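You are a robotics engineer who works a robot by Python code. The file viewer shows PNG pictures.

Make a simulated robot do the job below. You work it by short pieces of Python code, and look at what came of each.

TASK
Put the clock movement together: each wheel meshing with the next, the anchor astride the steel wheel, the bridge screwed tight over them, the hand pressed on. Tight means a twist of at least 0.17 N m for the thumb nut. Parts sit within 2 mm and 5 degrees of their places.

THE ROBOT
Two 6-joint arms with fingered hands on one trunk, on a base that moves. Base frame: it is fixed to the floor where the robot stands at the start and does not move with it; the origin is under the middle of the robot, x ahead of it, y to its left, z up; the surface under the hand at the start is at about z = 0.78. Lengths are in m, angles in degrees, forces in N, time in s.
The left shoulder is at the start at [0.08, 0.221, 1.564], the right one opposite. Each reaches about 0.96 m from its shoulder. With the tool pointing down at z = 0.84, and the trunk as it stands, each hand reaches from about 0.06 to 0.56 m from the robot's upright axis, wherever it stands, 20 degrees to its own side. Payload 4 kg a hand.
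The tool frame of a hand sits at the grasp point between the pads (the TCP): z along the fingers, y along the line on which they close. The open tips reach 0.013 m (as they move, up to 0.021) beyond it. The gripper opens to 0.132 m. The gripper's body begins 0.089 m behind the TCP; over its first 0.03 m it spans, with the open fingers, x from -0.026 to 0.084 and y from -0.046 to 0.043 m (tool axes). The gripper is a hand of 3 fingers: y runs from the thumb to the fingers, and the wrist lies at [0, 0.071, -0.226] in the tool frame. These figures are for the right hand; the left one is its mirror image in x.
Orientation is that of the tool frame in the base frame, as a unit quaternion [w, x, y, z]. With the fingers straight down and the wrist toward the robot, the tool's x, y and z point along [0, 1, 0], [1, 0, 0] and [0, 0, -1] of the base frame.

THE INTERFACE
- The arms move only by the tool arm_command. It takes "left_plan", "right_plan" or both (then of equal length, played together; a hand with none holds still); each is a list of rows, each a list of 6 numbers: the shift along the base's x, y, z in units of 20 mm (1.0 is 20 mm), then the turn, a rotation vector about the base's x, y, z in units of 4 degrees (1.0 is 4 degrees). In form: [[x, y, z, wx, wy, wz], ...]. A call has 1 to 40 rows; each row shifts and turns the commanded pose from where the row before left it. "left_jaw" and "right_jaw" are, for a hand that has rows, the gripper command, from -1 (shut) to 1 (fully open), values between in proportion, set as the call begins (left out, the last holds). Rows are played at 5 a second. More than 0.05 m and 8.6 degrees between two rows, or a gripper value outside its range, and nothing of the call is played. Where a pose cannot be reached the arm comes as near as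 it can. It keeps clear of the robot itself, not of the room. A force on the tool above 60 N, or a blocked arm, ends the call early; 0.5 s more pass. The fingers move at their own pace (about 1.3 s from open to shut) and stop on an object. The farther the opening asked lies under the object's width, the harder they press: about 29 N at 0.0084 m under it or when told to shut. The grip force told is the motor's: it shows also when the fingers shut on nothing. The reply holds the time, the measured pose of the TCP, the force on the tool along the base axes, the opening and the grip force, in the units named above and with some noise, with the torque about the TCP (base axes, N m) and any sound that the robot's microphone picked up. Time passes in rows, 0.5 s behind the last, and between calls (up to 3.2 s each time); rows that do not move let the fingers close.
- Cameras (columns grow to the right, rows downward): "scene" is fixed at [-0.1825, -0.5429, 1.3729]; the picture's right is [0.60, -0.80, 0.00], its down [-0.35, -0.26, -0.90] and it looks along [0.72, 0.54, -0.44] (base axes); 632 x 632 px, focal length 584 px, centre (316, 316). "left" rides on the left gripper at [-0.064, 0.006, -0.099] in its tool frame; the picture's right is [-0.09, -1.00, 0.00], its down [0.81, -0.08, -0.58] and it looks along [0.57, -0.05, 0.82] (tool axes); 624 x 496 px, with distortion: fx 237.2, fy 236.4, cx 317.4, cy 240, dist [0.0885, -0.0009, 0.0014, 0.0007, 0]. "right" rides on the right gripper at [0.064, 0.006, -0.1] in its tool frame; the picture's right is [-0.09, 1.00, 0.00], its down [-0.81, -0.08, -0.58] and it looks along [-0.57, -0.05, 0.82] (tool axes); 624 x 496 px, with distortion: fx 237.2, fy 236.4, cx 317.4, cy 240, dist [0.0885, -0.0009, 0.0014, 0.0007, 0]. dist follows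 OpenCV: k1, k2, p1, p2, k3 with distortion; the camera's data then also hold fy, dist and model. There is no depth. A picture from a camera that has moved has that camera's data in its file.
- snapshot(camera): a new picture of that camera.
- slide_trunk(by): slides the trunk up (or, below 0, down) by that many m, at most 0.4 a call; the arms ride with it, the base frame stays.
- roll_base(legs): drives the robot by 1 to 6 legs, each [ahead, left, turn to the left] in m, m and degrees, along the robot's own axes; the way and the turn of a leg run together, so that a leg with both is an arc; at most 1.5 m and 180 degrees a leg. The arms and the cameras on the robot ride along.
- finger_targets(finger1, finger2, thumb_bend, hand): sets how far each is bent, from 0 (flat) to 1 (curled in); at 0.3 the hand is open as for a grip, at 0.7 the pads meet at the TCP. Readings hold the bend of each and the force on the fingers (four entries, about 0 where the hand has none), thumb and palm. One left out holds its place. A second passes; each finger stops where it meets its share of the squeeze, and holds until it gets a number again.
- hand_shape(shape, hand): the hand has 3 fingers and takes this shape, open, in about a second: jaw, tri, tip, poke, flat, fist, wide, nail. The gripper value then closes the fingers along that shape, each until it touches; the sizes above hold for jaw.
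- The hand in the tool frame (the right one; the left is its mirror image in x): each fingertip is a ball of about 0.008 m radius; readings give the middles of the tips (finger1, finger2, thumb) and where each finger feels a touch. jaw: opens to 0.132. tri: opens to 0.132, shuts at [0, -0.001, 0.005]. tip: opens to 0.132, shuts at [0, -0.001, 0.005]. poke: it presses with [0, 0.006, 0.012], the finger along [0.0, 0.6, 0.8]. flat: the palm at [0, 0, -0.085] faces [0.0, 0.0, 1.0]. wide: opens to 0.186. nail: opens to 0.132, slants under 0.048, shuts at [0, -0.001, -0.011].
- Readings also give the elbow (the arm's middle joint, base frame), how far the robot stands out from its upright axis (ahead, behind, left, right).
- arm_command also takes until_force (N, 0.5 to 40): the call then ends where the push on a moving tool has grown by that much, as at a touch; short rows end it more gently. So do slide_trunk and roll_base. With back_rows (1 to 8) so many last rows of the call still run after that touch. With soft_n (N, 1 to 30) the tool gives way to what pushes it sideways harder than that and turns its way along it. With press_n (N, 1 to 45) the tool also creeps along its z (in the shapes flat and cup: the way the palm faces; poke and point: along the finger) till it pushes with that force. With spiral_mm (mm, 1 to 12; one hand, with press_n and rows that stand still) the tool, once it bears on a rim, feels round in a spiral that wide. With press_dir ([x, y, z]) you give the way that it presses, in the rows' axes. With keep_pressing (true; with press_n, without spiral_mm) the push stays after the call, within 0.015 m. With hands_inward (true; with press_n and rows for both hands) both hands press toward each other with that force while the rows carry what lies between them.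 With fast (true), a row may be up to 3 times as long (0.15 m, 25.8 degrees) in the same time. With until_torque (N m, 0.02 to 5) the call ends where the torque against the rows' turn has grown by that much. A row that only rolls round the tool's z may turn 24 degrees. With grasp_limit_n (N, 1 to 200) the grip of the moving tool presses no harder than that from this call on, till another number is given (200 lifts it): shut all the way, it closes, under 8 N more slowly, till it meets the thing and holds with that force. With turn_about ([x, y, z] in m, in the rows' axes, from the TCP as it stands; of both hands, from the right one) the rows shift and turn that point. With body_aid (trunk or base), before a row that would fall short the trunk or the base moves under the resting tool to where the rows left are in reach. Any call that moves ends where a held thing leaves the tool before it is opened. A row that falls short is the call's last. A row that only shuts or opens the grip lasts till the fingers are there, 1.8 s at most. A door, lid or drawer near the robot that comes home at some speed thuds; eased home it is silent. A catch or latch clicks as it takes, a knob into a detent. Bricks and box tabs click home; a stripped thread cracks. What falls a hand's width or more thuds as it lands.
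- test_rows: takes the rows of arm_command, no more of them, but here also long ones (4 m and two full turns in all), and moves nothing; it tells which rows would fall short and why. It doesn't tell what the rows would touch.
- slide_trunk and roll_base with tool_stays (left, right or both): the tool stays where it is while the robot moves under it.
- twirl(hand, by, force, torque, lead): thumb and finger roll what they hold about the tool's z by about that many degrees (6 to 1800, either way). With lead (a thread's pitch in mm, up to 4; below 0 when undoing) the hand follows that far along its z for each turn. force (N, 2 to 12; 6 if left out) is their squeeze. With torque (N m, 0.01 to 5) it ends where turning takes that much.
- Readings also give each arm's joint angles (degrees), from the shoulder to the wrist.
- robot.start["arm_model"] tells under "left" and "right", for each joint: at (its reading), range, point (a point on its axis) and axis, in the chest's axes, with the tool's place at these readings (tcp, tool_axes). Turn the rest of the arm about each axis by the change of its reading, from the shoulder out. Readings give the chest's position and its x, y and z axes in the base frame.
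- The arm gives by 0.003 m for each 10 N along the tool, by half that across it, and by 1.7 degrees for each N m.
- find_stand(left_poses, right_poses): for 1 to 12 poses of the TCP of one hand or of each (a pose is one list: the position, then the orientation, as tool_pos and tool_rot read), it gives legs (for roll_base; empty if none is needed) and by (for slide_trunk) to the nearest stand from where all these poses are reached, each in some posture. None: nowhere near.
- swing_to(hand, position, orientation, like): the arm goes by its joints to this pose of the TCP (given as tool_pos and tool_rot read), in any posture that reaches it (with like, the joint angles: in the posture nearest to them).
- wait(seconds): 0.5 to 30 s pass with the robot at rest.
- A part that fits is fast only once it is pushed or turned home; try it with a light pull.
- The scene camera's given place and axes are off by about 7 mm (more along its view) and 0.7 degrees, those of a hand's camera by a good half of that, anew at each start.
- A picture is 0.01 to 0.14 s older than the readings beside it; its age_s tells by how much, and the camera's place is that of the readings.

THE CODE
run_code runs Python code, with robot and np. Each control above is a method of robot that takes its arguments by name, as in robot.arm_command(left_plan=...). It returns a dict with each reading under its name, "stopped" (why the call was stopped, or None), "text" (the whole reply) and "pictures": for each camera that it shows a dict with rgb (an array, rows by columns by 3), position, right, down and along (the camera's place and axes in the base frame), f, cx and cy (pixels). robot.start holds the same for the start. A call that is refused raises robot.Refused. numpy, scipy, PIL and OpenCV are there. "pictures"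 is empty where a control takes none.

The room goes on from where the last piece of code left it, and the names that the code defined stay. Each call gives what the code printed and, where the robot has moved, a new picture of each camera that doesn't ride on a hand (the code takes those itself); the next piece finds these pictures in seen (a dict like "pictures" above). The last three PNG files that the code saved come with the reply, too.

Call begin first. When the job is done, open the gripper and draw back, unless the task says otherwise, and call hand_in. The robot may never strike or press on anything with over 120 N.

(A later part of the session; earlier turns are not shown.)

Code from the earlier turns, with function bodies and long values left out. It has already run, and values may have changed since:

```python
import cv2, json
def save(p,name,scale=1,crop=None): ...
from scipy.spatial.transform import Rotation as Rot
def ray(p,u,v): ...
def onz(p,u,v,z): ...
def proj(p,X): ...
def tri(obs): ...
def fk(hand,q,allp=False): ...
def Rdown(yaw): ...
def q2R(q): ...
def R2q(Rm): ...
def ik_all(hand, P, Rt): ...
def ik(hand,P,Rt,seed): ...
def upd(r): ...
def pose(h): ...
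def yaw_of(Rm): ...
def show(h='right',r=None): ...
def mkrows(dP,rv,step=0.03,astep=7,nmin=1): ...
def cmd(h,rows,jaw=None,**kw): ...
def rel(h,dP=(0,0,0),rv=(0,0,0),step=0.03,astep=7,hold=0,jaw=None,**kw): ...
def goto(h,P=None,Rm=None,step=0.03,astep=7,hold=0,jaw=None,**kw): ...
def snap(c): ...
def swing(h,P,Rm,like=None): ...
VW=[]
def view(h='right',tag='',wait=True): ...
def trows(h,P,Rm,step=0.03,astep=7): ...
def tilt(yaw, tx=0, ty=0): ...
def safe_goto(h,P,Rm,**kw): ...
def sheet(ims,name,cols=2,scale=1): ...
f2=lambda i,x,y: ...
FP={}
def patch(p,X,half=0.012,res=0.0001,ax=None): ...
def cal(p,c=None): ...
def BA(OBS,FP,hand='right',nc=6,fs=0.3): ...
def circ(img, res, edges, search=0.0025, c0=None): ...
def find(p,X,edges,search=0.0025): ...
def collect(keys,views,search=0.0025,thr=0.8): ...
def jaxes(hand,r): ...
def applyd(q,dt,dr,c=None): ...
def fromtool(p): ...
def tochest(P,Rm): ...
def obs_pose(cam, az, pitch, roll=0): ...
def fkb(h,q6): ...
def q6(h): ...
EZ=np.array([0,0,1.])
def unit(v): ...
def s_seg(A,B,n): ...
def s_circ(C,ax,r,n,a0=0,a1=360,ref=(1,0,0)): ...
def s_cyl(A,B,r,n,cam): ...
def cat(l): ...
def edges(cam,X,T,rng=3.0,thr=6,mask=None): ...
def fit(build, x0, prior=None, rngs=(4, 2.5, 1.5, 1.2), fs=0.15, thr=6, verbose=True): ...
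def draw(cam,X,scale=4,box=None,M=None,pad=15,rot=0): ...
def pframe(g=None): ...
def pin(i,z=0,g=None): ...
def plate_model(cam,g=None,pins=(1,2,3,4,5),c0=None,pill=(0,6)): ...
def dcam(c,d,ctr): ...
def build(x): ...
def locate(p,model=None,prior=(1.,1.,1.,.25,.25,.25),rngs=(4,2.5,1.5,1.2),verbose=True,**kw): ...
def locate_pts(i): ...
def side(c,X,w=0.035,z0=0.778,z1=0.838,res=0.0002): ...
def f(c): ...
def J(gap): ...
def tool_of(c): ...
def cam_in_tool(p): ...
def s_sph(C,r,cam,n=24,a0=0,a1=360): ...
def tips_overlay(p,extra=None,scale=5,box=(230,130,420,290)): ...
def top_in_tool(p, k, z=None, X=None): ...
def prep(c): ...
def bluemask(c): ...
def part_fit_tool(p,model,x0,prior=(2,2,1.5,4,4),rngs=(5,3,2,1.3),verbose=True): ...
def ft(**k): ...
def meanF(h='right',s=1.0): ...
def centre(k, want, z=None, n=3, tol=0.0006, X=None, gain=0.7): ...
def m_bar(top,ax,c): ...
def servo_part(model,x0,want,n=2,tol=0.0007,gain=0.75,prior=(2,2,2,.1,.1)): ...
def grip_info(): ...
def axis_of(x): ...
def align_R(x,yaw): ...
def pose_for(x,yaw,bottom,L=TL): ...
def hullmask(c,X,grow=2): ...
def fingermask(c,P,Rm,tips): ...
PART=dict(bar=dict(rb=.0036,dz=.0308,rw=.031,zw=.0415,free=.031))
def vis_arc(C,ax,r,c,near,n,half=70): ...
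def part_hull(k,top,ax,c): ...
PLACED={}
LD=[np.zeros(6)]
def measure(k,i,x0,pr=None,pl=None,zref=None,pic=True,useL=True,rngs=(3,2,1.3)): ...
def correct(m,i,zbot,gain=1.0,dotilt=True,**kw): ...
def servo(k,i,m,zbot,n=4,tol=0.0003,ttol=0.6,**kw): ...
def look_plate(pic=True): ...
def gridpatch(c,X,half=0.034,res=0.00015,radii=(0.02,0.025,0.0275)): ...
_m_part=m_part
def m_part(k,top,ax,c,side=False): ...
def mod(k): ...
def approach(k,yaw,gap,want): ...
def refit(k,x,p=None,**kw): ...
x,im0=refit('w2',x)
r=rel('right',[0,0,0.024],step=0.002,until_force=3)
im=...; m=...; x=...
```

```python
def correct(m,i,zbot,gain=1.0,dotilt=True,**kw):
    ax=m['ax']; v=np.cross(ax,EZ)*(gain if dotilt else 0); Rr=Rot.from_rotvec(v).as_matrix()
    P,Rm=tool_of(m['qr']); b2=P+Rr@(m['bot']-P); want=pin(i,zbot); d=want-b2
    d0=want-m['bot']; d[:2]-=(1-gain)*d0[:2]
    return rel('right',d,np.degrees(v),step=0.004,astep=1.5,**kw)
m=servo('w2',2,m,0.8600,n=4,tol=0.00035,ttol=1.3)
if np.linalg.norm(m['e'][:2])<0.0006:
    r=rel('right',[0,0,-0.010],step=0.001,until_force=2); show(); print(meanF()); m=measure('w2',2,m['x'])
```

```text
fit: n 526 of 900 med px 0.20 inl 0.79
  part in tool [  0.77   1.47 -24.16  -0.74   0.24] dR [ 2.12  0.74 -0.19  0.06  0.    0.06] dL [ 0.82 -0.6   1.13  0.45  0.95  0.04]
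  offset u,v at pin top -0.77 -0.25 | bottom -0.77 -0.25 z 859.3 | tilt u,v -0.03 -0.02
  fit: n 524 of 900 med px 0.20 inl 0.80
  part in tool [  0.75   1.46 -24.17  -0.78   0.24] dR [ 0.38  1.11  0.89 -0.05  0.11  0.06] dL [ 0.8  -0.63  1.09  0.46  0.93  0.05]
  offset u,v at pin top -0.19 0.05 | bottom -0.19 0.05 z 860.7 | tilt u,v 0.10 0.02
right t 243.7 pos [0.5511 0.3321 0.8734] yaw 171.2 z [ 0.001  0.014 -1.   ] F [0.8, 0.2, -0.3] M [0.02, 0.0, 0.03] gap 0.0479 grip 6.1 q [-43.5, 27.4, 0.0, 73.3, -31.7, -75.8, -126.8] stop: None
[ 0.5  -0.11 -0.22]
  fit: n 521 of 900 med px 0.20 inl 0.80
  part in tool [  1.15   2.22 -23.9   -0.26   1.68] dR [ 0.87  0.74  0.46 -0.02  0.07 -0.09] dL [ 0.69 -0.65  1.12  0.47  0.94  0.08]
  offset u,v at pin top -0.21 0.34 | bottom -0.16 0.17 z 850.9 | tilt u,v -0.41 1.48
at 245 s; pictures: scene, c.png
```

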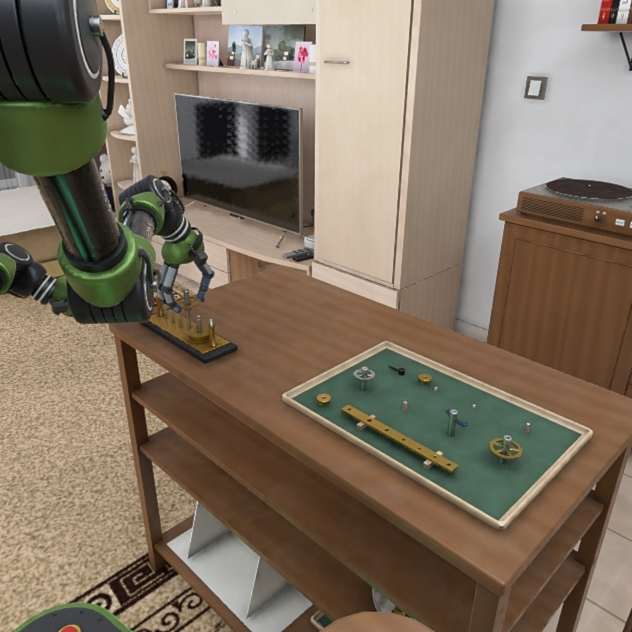

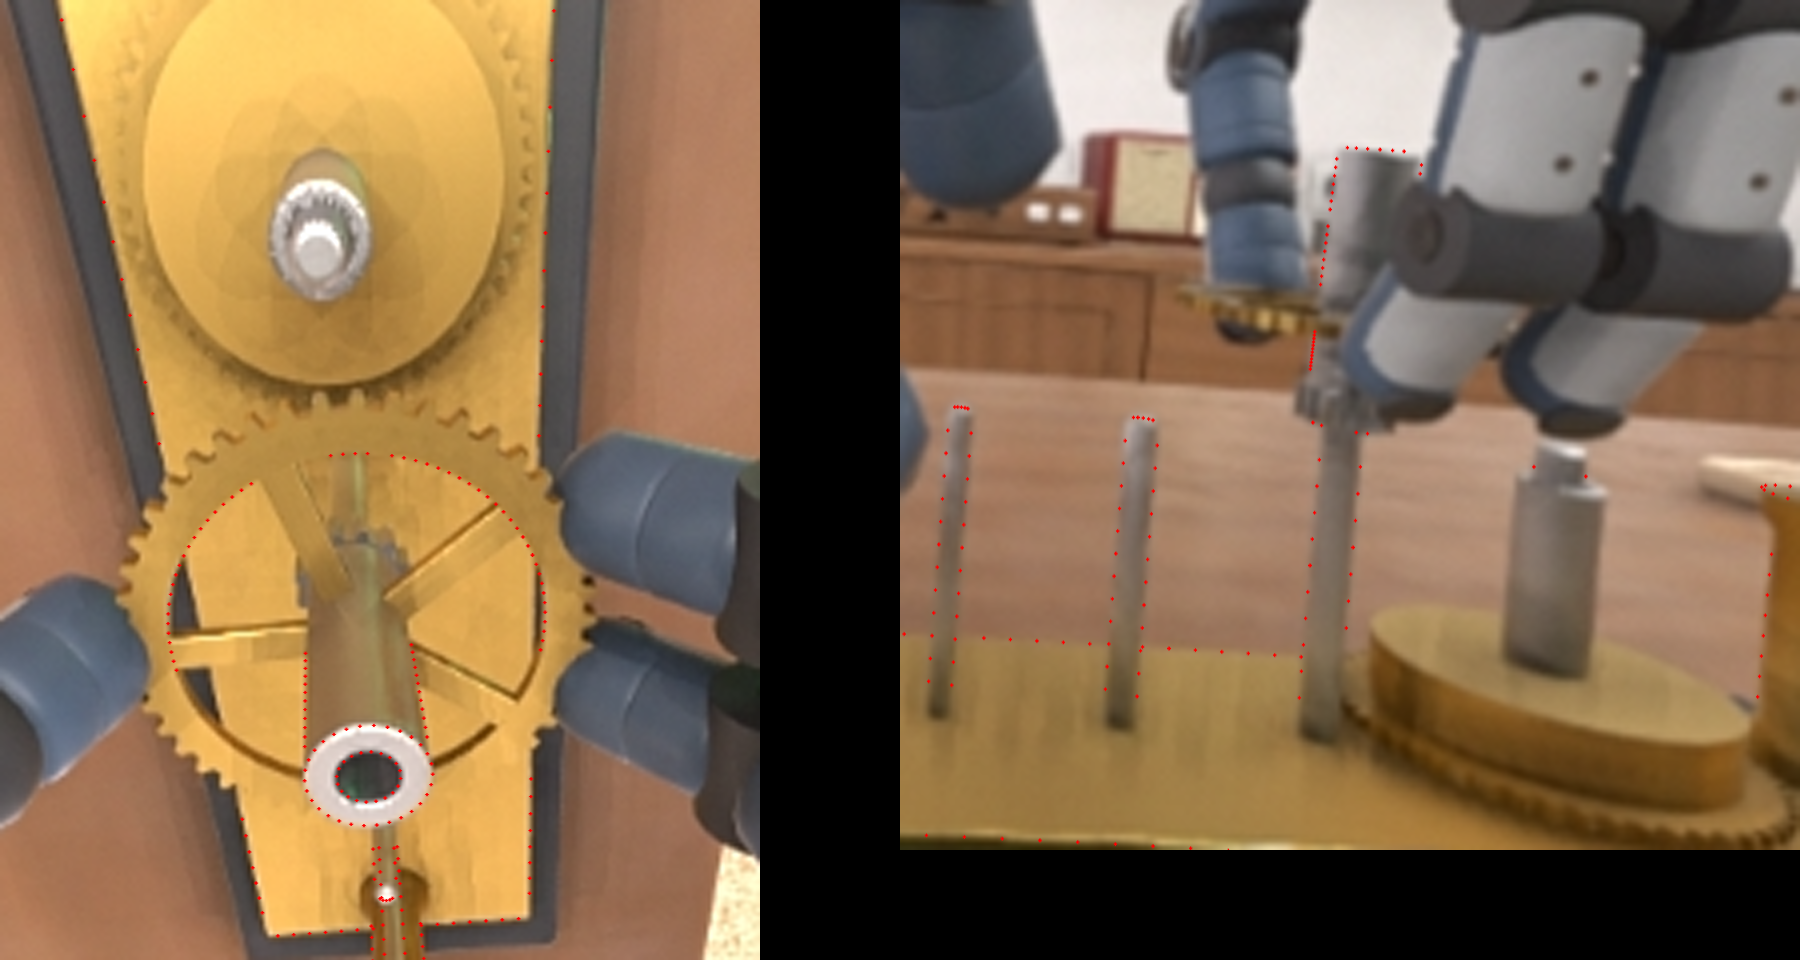

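```python
O,U,V=pframe()
def slide(k,i,m,zbot,step=0.001,uf=2.5):
    # keep the grip centre over the pin while going down
    g=m['top']-m['ax']*(-m['x'][2]*1e-3+0.004); e=g-pin(i,g[2])
    r=rel('right',np.r_[-0.8*e[:2],zbot-m['bot'][2]],step=step,until_force=uf); F=meanF(); print(' stop:',r['stopped'],'F',F,'P',pose('right')[0])
    x,_=refit(k,m['x']); return measure(k,i,x),r['stopped']
for z in (0.840,0.822,0.805):
    m,st=slide('w2',2,m,z,step=0.0015)
    if st: break
```

```text
stop: None F [-1.19 -0.2  -0.03] P [0.5511 0.3323 0.8609]
  refit [  0.85   1.92 -24.44  -0.85   0.22] inliers 102 of 129 134
  fit: n 518 of 900 med px 0.18 inl 0.82
  part in tool [  0.65   1.91 -24.2   -1.17   0.23] dR [ 0.23  0.08 -0.32 -0.    0.16  0.13] dL [ 0.88 -0.58  1.03  0.44  0.93  0.03]
  offset u,v at pin top -0.34 -0.31 | bottom -0.47 -0.28 z 839.7 | tilt u,v 0.44 -0.10
 stop: None F [-0.61 -0.43 -0.62] P [0.5513 0.3335 0.8427]
  refit [  0.96   1.28 -24.6   -0.92  -0.24] inliers 101 of 121 134
  fit: n 506 of 900 med px 0.18 inl 0.80
  part in tool [  0.81   1.3  -24.45  -1.17  -0.13] dR [ 0.39 -0.36  0.71 -0.14 -0.04  0.02] dL [ 0.55 -0.62  1.13  0.43  0.92  0.09]
  offset u,v at pin top 0.33 -0.25 | bottom 0.01 -0.08 z 821.5 | tilt u,v 0.50 -0.27
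 stop: None F [-0.59 -0.18 -0.31] P [0.5516 0.3334 0.8259]
  refit [  0.46   1.62 -24.23  -1.65   0.03] inliers 101 of 121 134
  fit: n 509 of 900 med px 0.16 inl 0.80
  part in tool [  0.16   1.65 -23.86  -2.23   0.17] dR [ 0.49 -0.52  0.9   0.    0.06  0.08] dL [ 0.59 -0.59  1.1   0.47  0.9   0.03]
  offset u,v at pin top 0.05 -0.34 | bottom -1.12 -0.29 z 804.3 | tilt u,v 1.46 -0.07
at 259 s; pictures: scene, c.png
```

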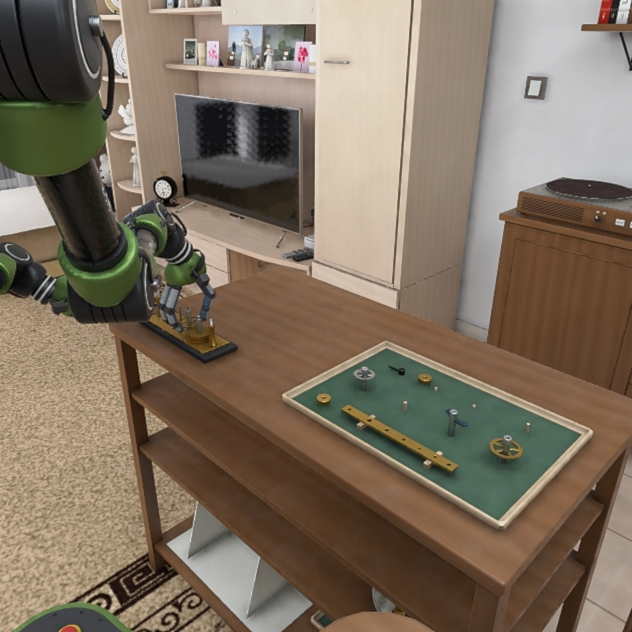

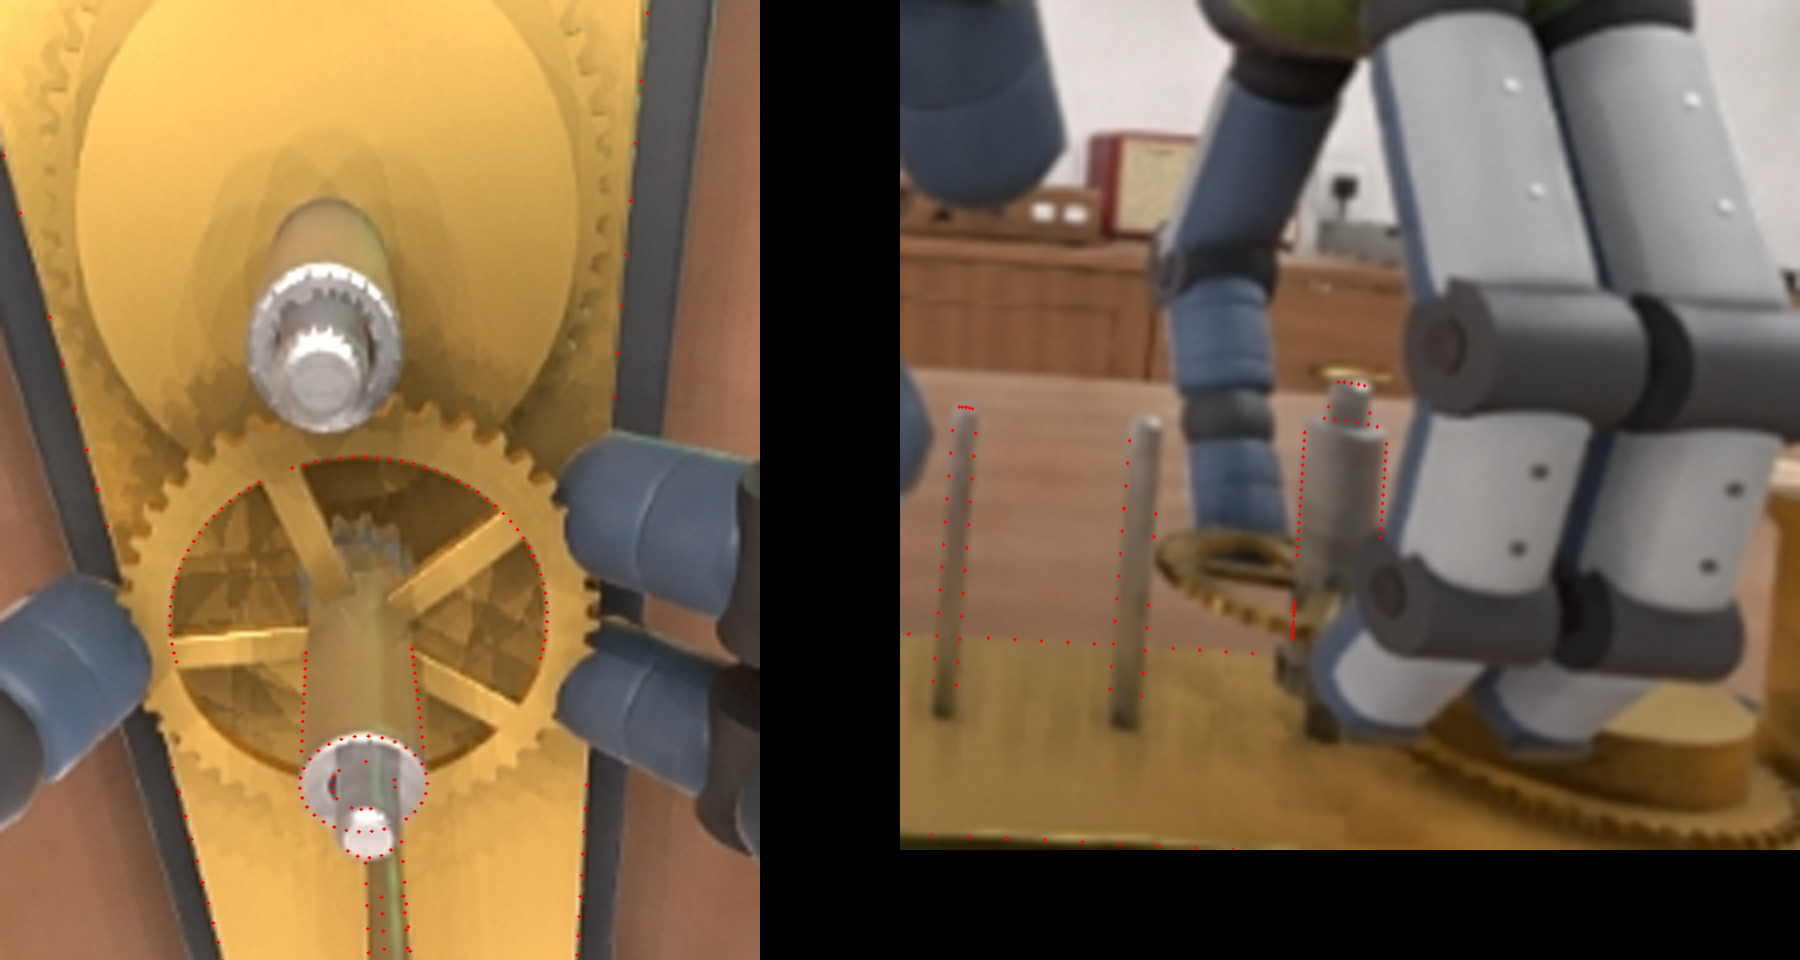

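```python
m,st=slide('w2',2,m,0.7972,step=0.0005,uf=1.8); grip_info()
```

```text
stop: None F [-0.02  0.03 -0.41] P [0.5524 0.3316 0.8184]
  refit [  0.69   1.82 -24.36  -1.21   0.46] inliers 98 of 122 134
  fit: n 508 of 900 med px 0.19 inl 0.77
  part in tool [  0.34   1.77 -23.87  -1.78   0.37] dR [ 0.53 -0.48  1.07  0.02  0.05  0.1 ] dL [ 0.72 -0.61  0.92  0.44  0.82  0.03]
  offset u,v at pin top -0.40 0.01 | bottom -1.16 -0.13 z 797.4 | tilt u,v 0.96 0.18
  gap 0.0476 grip 5.0 forces [2.3, 2.7, 0.0, 0.0, 4.7, 0.1] touch [[0.0086, 0.0263, 0.0041], [-0.0088, 0.0253, 0.005], [0.0004, -0.0243, 0.0031]] tips [[0.0116, 0.0315, 0.0047], [-0.0119, 0.0319, 0.0053], [-0.0002, -0.0314, 0.003]] F [-0.03, 0.02, -0.42] None
at 264 s; pictures: scene, c.png
```

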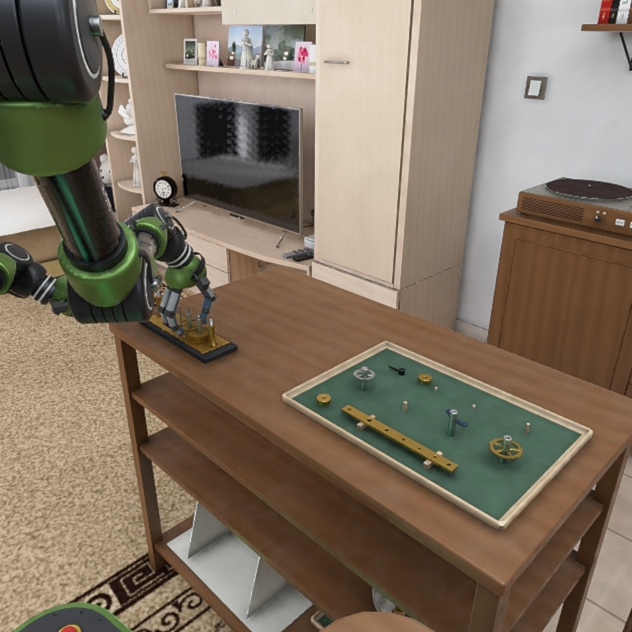

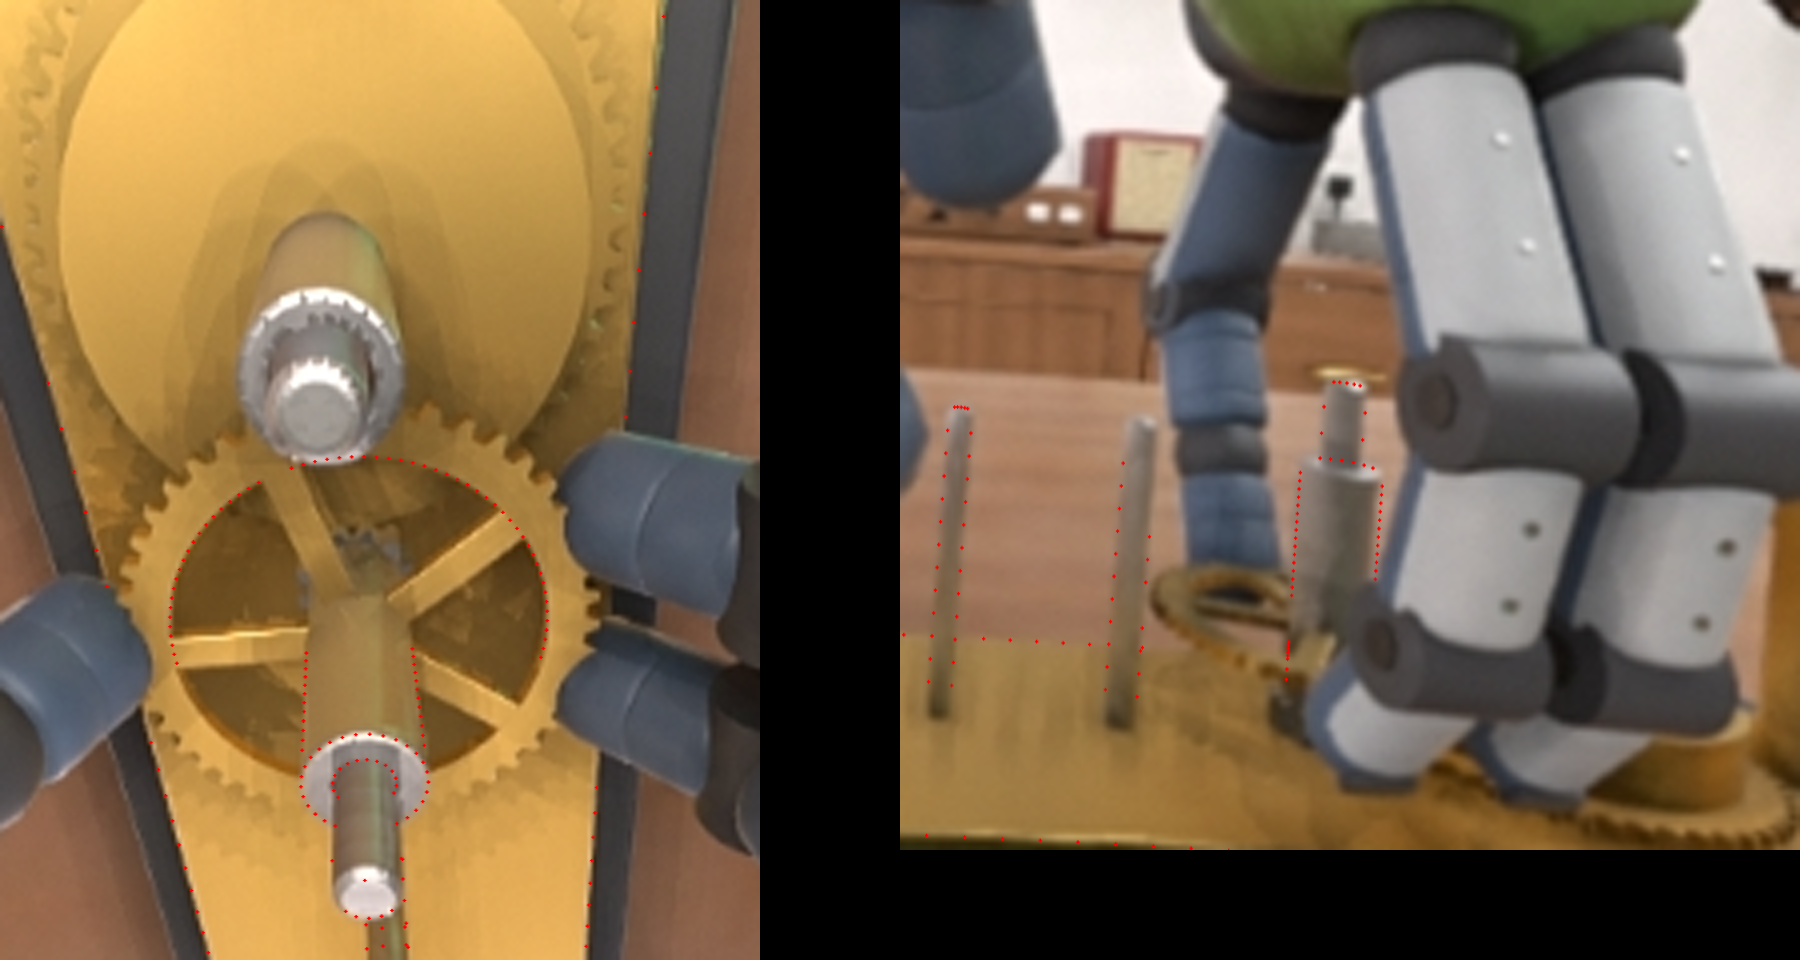

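```python
r=rel('right',[0,0,-0.0015],step=0.0003,until_force=1.5); print(r['stopped'],meanF())
rel('right',jaw=J(0.068),hold=3); grip_info()
rel('right',[0,0,0.065],step=0.012); PLACED['w2']=2
def side_zoom(q,u0=-0.02,u1=0.22,z0=0.79,z1=0.868,res=0.00015,v=0.0):
    O,U,V=pframe(); gu=np.arange(u1,u0,-res); gz=np.arange(z1,z0,-res)
    G=(O+V*v)[None,None]+gu[None,:,None]*U+gz[:,None,None]*EZ
    uv=proj(q,G.reshape(-1,3)).reshape(len(gz),len(gu),2).astype(np.float32)
    im=cv2.remap(q['rgb'],uv[...,0],uv[...,1],cv2.INTER_CUBIC).copy()
    for z in (0.797,0.843,0.848):
        y=int(round((z1-z)/res)); im[y,::6]=(255,0,0)
    return im
def heights(ql,qr=None):
    for kk,j in PLACED.items():
        def b(x):
            top=pin(j,x[0]*1e-3); o=[(dict(ql,mask=bluemask(ql)),*cat([vis_arc(top,EZ,0.006,ql,False,8,85)]))]
            if qr is not None: o.append((dict(qr,mask=None),*cat([s_circ(top,EZ,0.006,30)])))
            return o
        x,sd,M=fit(b,[843.],[2],(3,2,1.2),verbose=False); print(kk,'tube top %.2f +- %.2f'%(x[0],sd[0]))
qr,ql=look_plate(); heights(ql,qr); save(side_zoom(ql),'c.png'); save(qr,'d.png',3,(200,40,440,380))
```

```text
None [-0.44  0.41  0.49]
  gap 0.0684 grip 0.0 forces [0.0, 0.0, 0.0, 0.0, 0.0, 0.1] touch None tips [[0.0123, 0.0419, 0.0054], [-0.0116, 0.0416, 0.0053], [0.0002, -0.0422, 0.004]] F [-0.02, 0.04, 0.23] None
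  fit: n 218 of 349 med px 0.14 inl 0.91
right [ 0.4  -0.4  -0.99 -0.03 -0.02  0.07] apparent plate shift [-0.65 -1.04]
  fit: n 198 of 349 med px 0.21 inl 0.78
left [ 1.18 -0.64  0.93  0.45  0.93 -0.04] apparent plate shift [ 0.95 -0.06]
bar tube top 841.91 +- 0.14
w2 tube top 842.54 +- 0.15
at 271 s; pictures: scene, c.png, d.png
```

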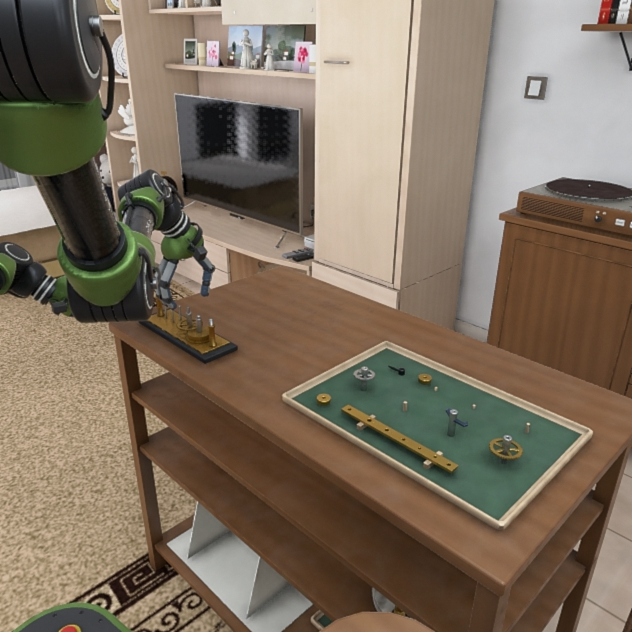

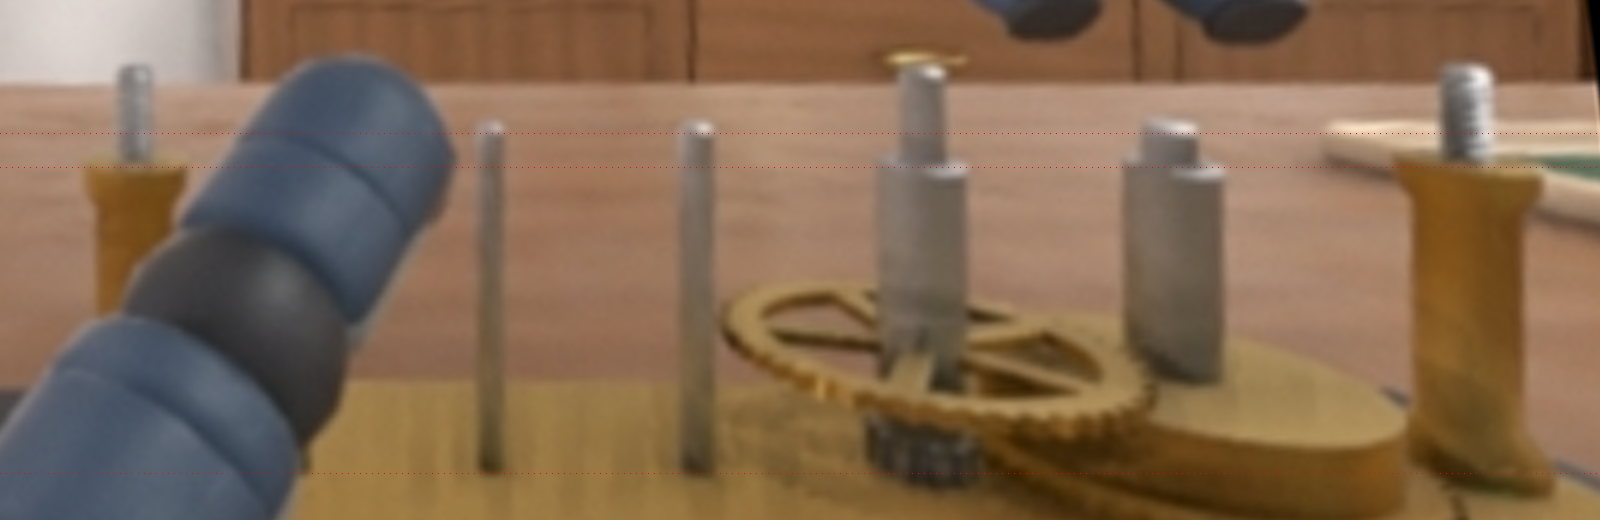

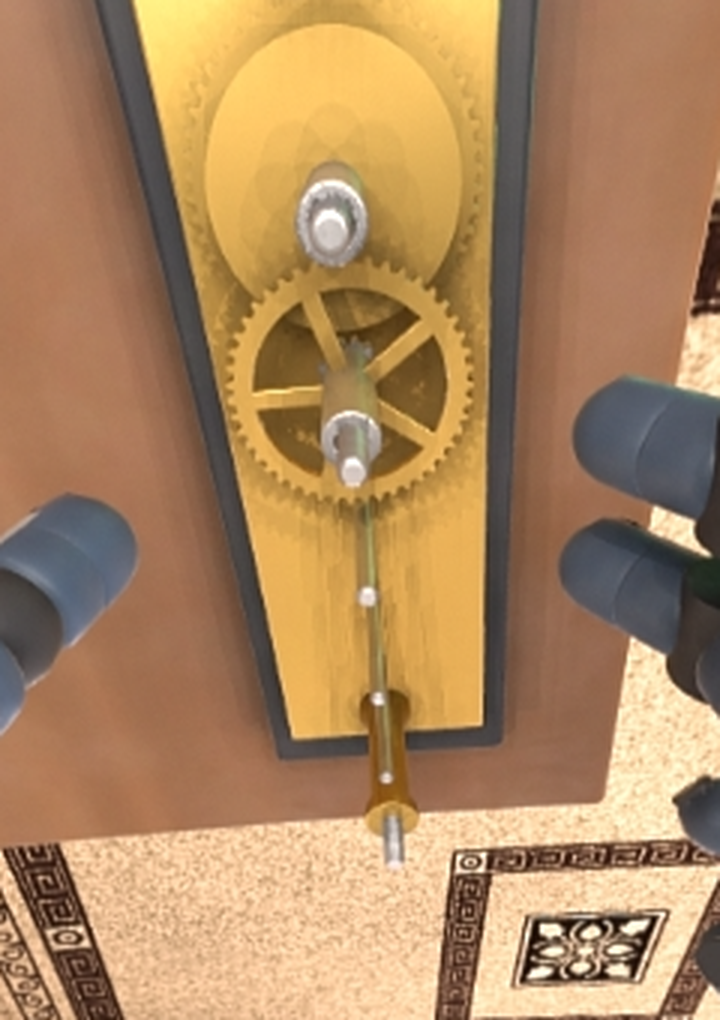

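```python
P,Rm=obs_pose([0.358,0.497,0.882],-37,0,90); safe_goto('left',P,Rm); show('left')
LD[0]=np.zeros(6); qr,ql=look_plate(); LD[0]=None
c=prep(cal(VW[-1])); c['mask']=bluemask(c); X,T=plate_model(c)
LD[0],_,_=fit(lambda x:[(dcam(c,x,c['P']),X,T)],np.zeros(6),(1,1,1,.2,.2,.2)); ql=dcam(c,LD[0],c['P']); save(draw(ql,X,4,rot=-1),'d.png')
safe_goto('right',[0.58,0.05,0.91],Rdown(135),step=0.035)
safe_goto('right',[0.555,-0.34,0.885],Rdown(105),step=0.035)
x,im=approach('w3',105,0.062,[0.0011,0.0015,-0.0170]); save(im,'c.png')
```

```text
left t 271.7 pos [0.4748 0.4872 0.8764] yaw -63.5 z [ 0.8   -0.601 -0.001] F [-0.4, -0.3, 0.6] M [0.03, 0.0, -0.02] gap 0.0132 grip 0.0 q [45.6, -10.7, 0.0, 95.5, 50.7, -81.4, -88.8] stop: None
  fit: n 219 of 349 med px 0.15 inl 0.89
right [ 0.39 -0.39 -1.08 -0.   -0.01  0.07] apparent plate shift [-0.62 -1.05]
  fit: n 191 of 349 med px 0.21 inl 0.76
left [ 1.59 -0.24 -0.21 -0.25  0.91 -0.39] apparent plate shift [ 1.37 -1.32]
  fit: n 208 of 349 med px 0.20 inl 0.76
[ 0.5586 -0.3588  0.8302] [-0.0001  0.001   0.023 ] [ 5.4873 12.0762] 0.9479166666666666
right t 281.8 pos [ 0.5595 -0.3592  0.821 ] yaw 104.9 z [ 0.001  0.004 -1.   ] F [-0.3, -1.0, 0.1] M [-0.01, -0.01, -0.01] gap 0.061 grip 0.1 q [28.8, 22.7, 0.0, 73.7, -30.3, -68.8, -129.7] stop: None
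  fit: n 134 of 134 med px 0.12 inl 0.98
  top in tool [ 1.36  1.4  -9.95] tilt [-0.08  0.1 ] sd [0.1  0.04 0.15 0.23 0.14]
   P [ 0.5594 -0.3593  0.8211] world top [ 0.5577 -0.3583  0.831 ]
  fit: n 132 of 134 med px 0.13 inl 0.96
  top in tool [  1.31   1.16 -16.78] tilt [-0.05  0.11] sd [0.09 0.04 0.15 0.18 0.18]
   P [ 0.5594 -0.36    0.8129] world top [ 0.5578 -0.3593  0.8297]
at 284 s; pictures: scene, d.png, c.png
```

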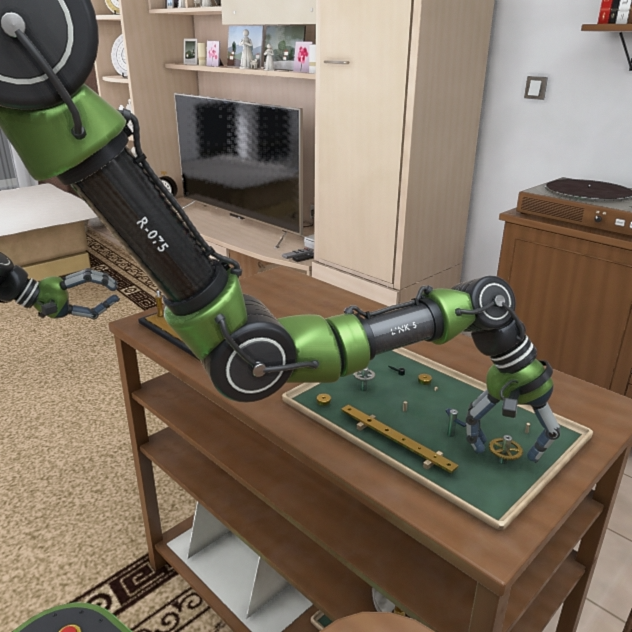

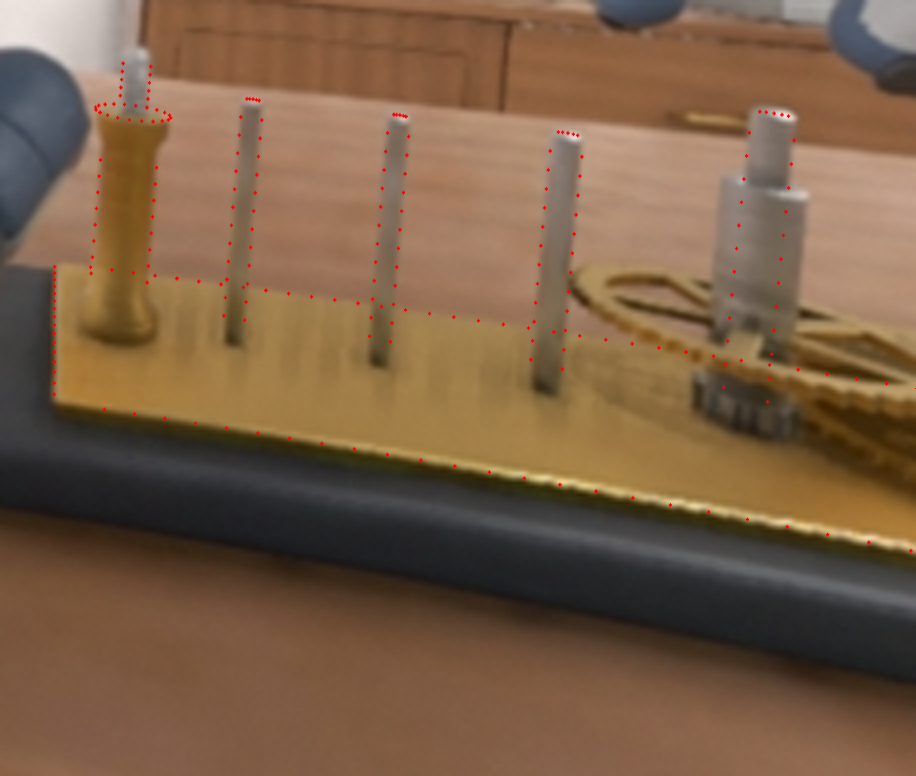

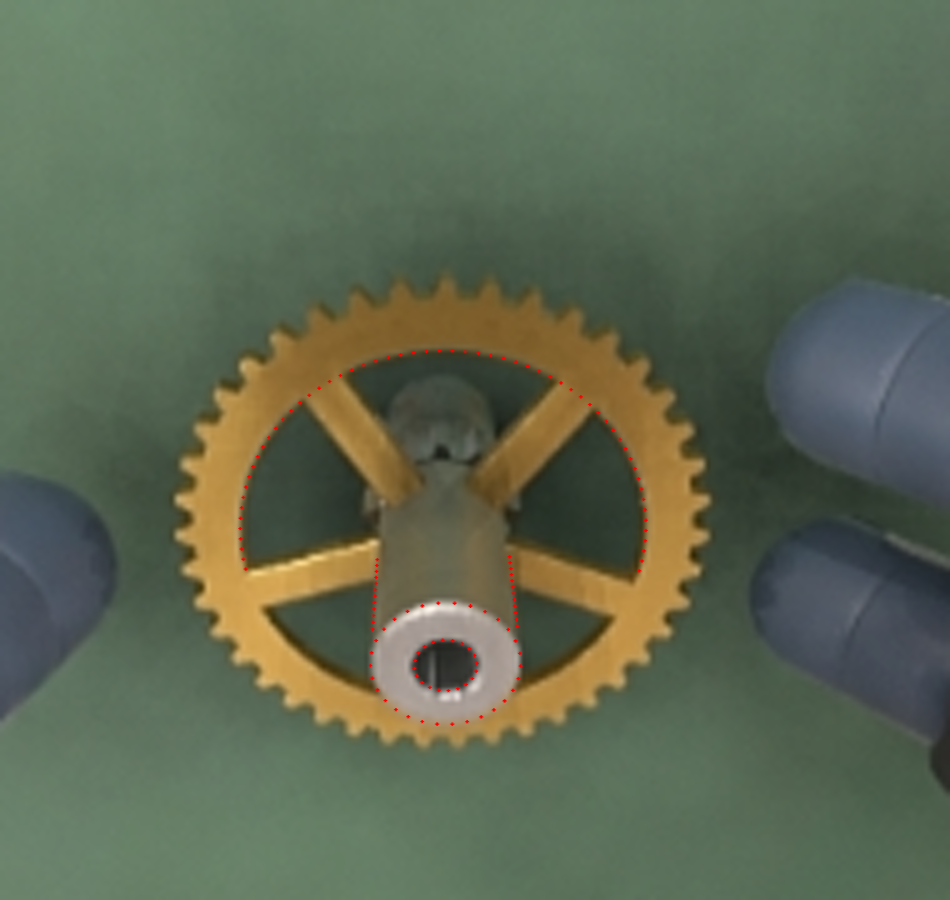

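```python
def pick_carry(k,i,gap,x,zh=0.860):
    rel('right',jaw=J(gap),hold=6,grasp_limit_n=8); grip_info()
    x,im0=refit(k,x); z0=x[2]; print(meanF())
    if np.abs(x[3:5]).max()>2.5: save(im0,'c.png'); print('askew'); return x,None
    r=rel('right',[0,0,0.024],step=0.002,until_force=3); print(meanF(s=2)); grip_info()
    x,im=refit(k,x); save(im,'d.png')
    if r['stopped'] or abs(x[2]-z0)>1.5: print('not lifted'); return x,None
    P,_=pose('right'); rel('right',[0,0,0.92-P[2]],step=0.015)
    assert safe_goto('right',[0.59,0.08,0.925],Rdown(140),step=0.025)
    P,Rm=pose_for(x,171.3,pin(i,0.89)); assert safe_goto('right',P,Rm,step=0.025)
    P,Rm=pose_for(x,171.3,pin(i,zh)); assert safe_goto('right',P,Rm,step=0.008,until_force=3); show(); grip_info()
    x,im=refit(k,x); return x,measure(k,i,x)
PART['w3']['slow']=(.035,.045)
x,m=pick_carry('w3',3,0.0398,x)
```

```text
gap 0.0414 grip 5.3 forces [2.5, 2.9, 0.1, 0.0, 5.0, 0.0] touch [[0.0101, 0.0238, 0.0049], [-0.0079, 0.0242, 0.0049], [-0.0009, -0.0225, 0.0042]] tips [[0.012, 0.0295, 0.0051], [-0.0115, 0.0287, 0.005], [-0.0011, -0.0285, 0.0036]] F [-0.16, -0.17, -0.03] None
  refit [  0.91   2.47 -16.65  -0.98   1.64] inliers 116 of 131 134
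[-0.1  -0.03 -0.26]
[ 0.14  0.08 -0.37]
  gap 0.0416 grip 5.7 forces [2.5, 2.9, 0.0, 0.0, 5.1, 0.0] touch [[0.0096, 0.0227, 0.0057], [-0.008, 0.0248, 0.0055], [-0.0005, -0.0223, 0.0041]] tips [[0.012, 0.0295, 0.0051], [-0.0115, 0.0287, 0.005], [-0.0011, -0.0285, 0.0036]] F [0.14, 0.08, -0.37] None
  refit [  0.84   2.43 -16.67  -1.27   1.59] inliers 118 of 132 134
right t 304.6 pos [0.5569 0.3666 0.8876] yaw 171.5 z [-0.027  0.025 -0.999] F [0.7, 0.3, -0.5] M [-0.02, -0.01, 0.02] gap 0.0415 grip 6.0 q [-44.9, 33.1, 0.0, 66.6, -30.8, -76.4, -125.4] stop: None
  gap 0.0415 grip 6.0 forces [2.3, 2.8, 0.1, 0.0, 4.7, 0.0] touch [[0.0103, 0.023, 0.0051], [-0.0085, 0.0243, 0.0054], [-0.0015, -0.0226, 0.0046]] tips [[0.012, 0.0295, 0.0051], [-0.0115, 0.0287, 0.005], [-0.0011, -0.0285, 0.0036]] F None None
  refit [  0.42   2.33 -16.37  -2.08   1.34] inliers 108 of 128 134
  fit: n 443 of 900 med px 0.18 inl 0.85
  part in tool [  0.35   2.35 -16.29  -2.26   1.39] dR [ 0.74  0.9   0.06 -0.73  0.02 -0.  ] dL [ 1.54 -0.05 -0.17 -0.22  0.91 -0.42]
  offset u,v at pin top 0.38 -0.18 | bottom 0.38 -0.18 z 858.2 | tilt u,v 1.87 -0.27
at 306 s; pictures: scene, d.png, c.png
```

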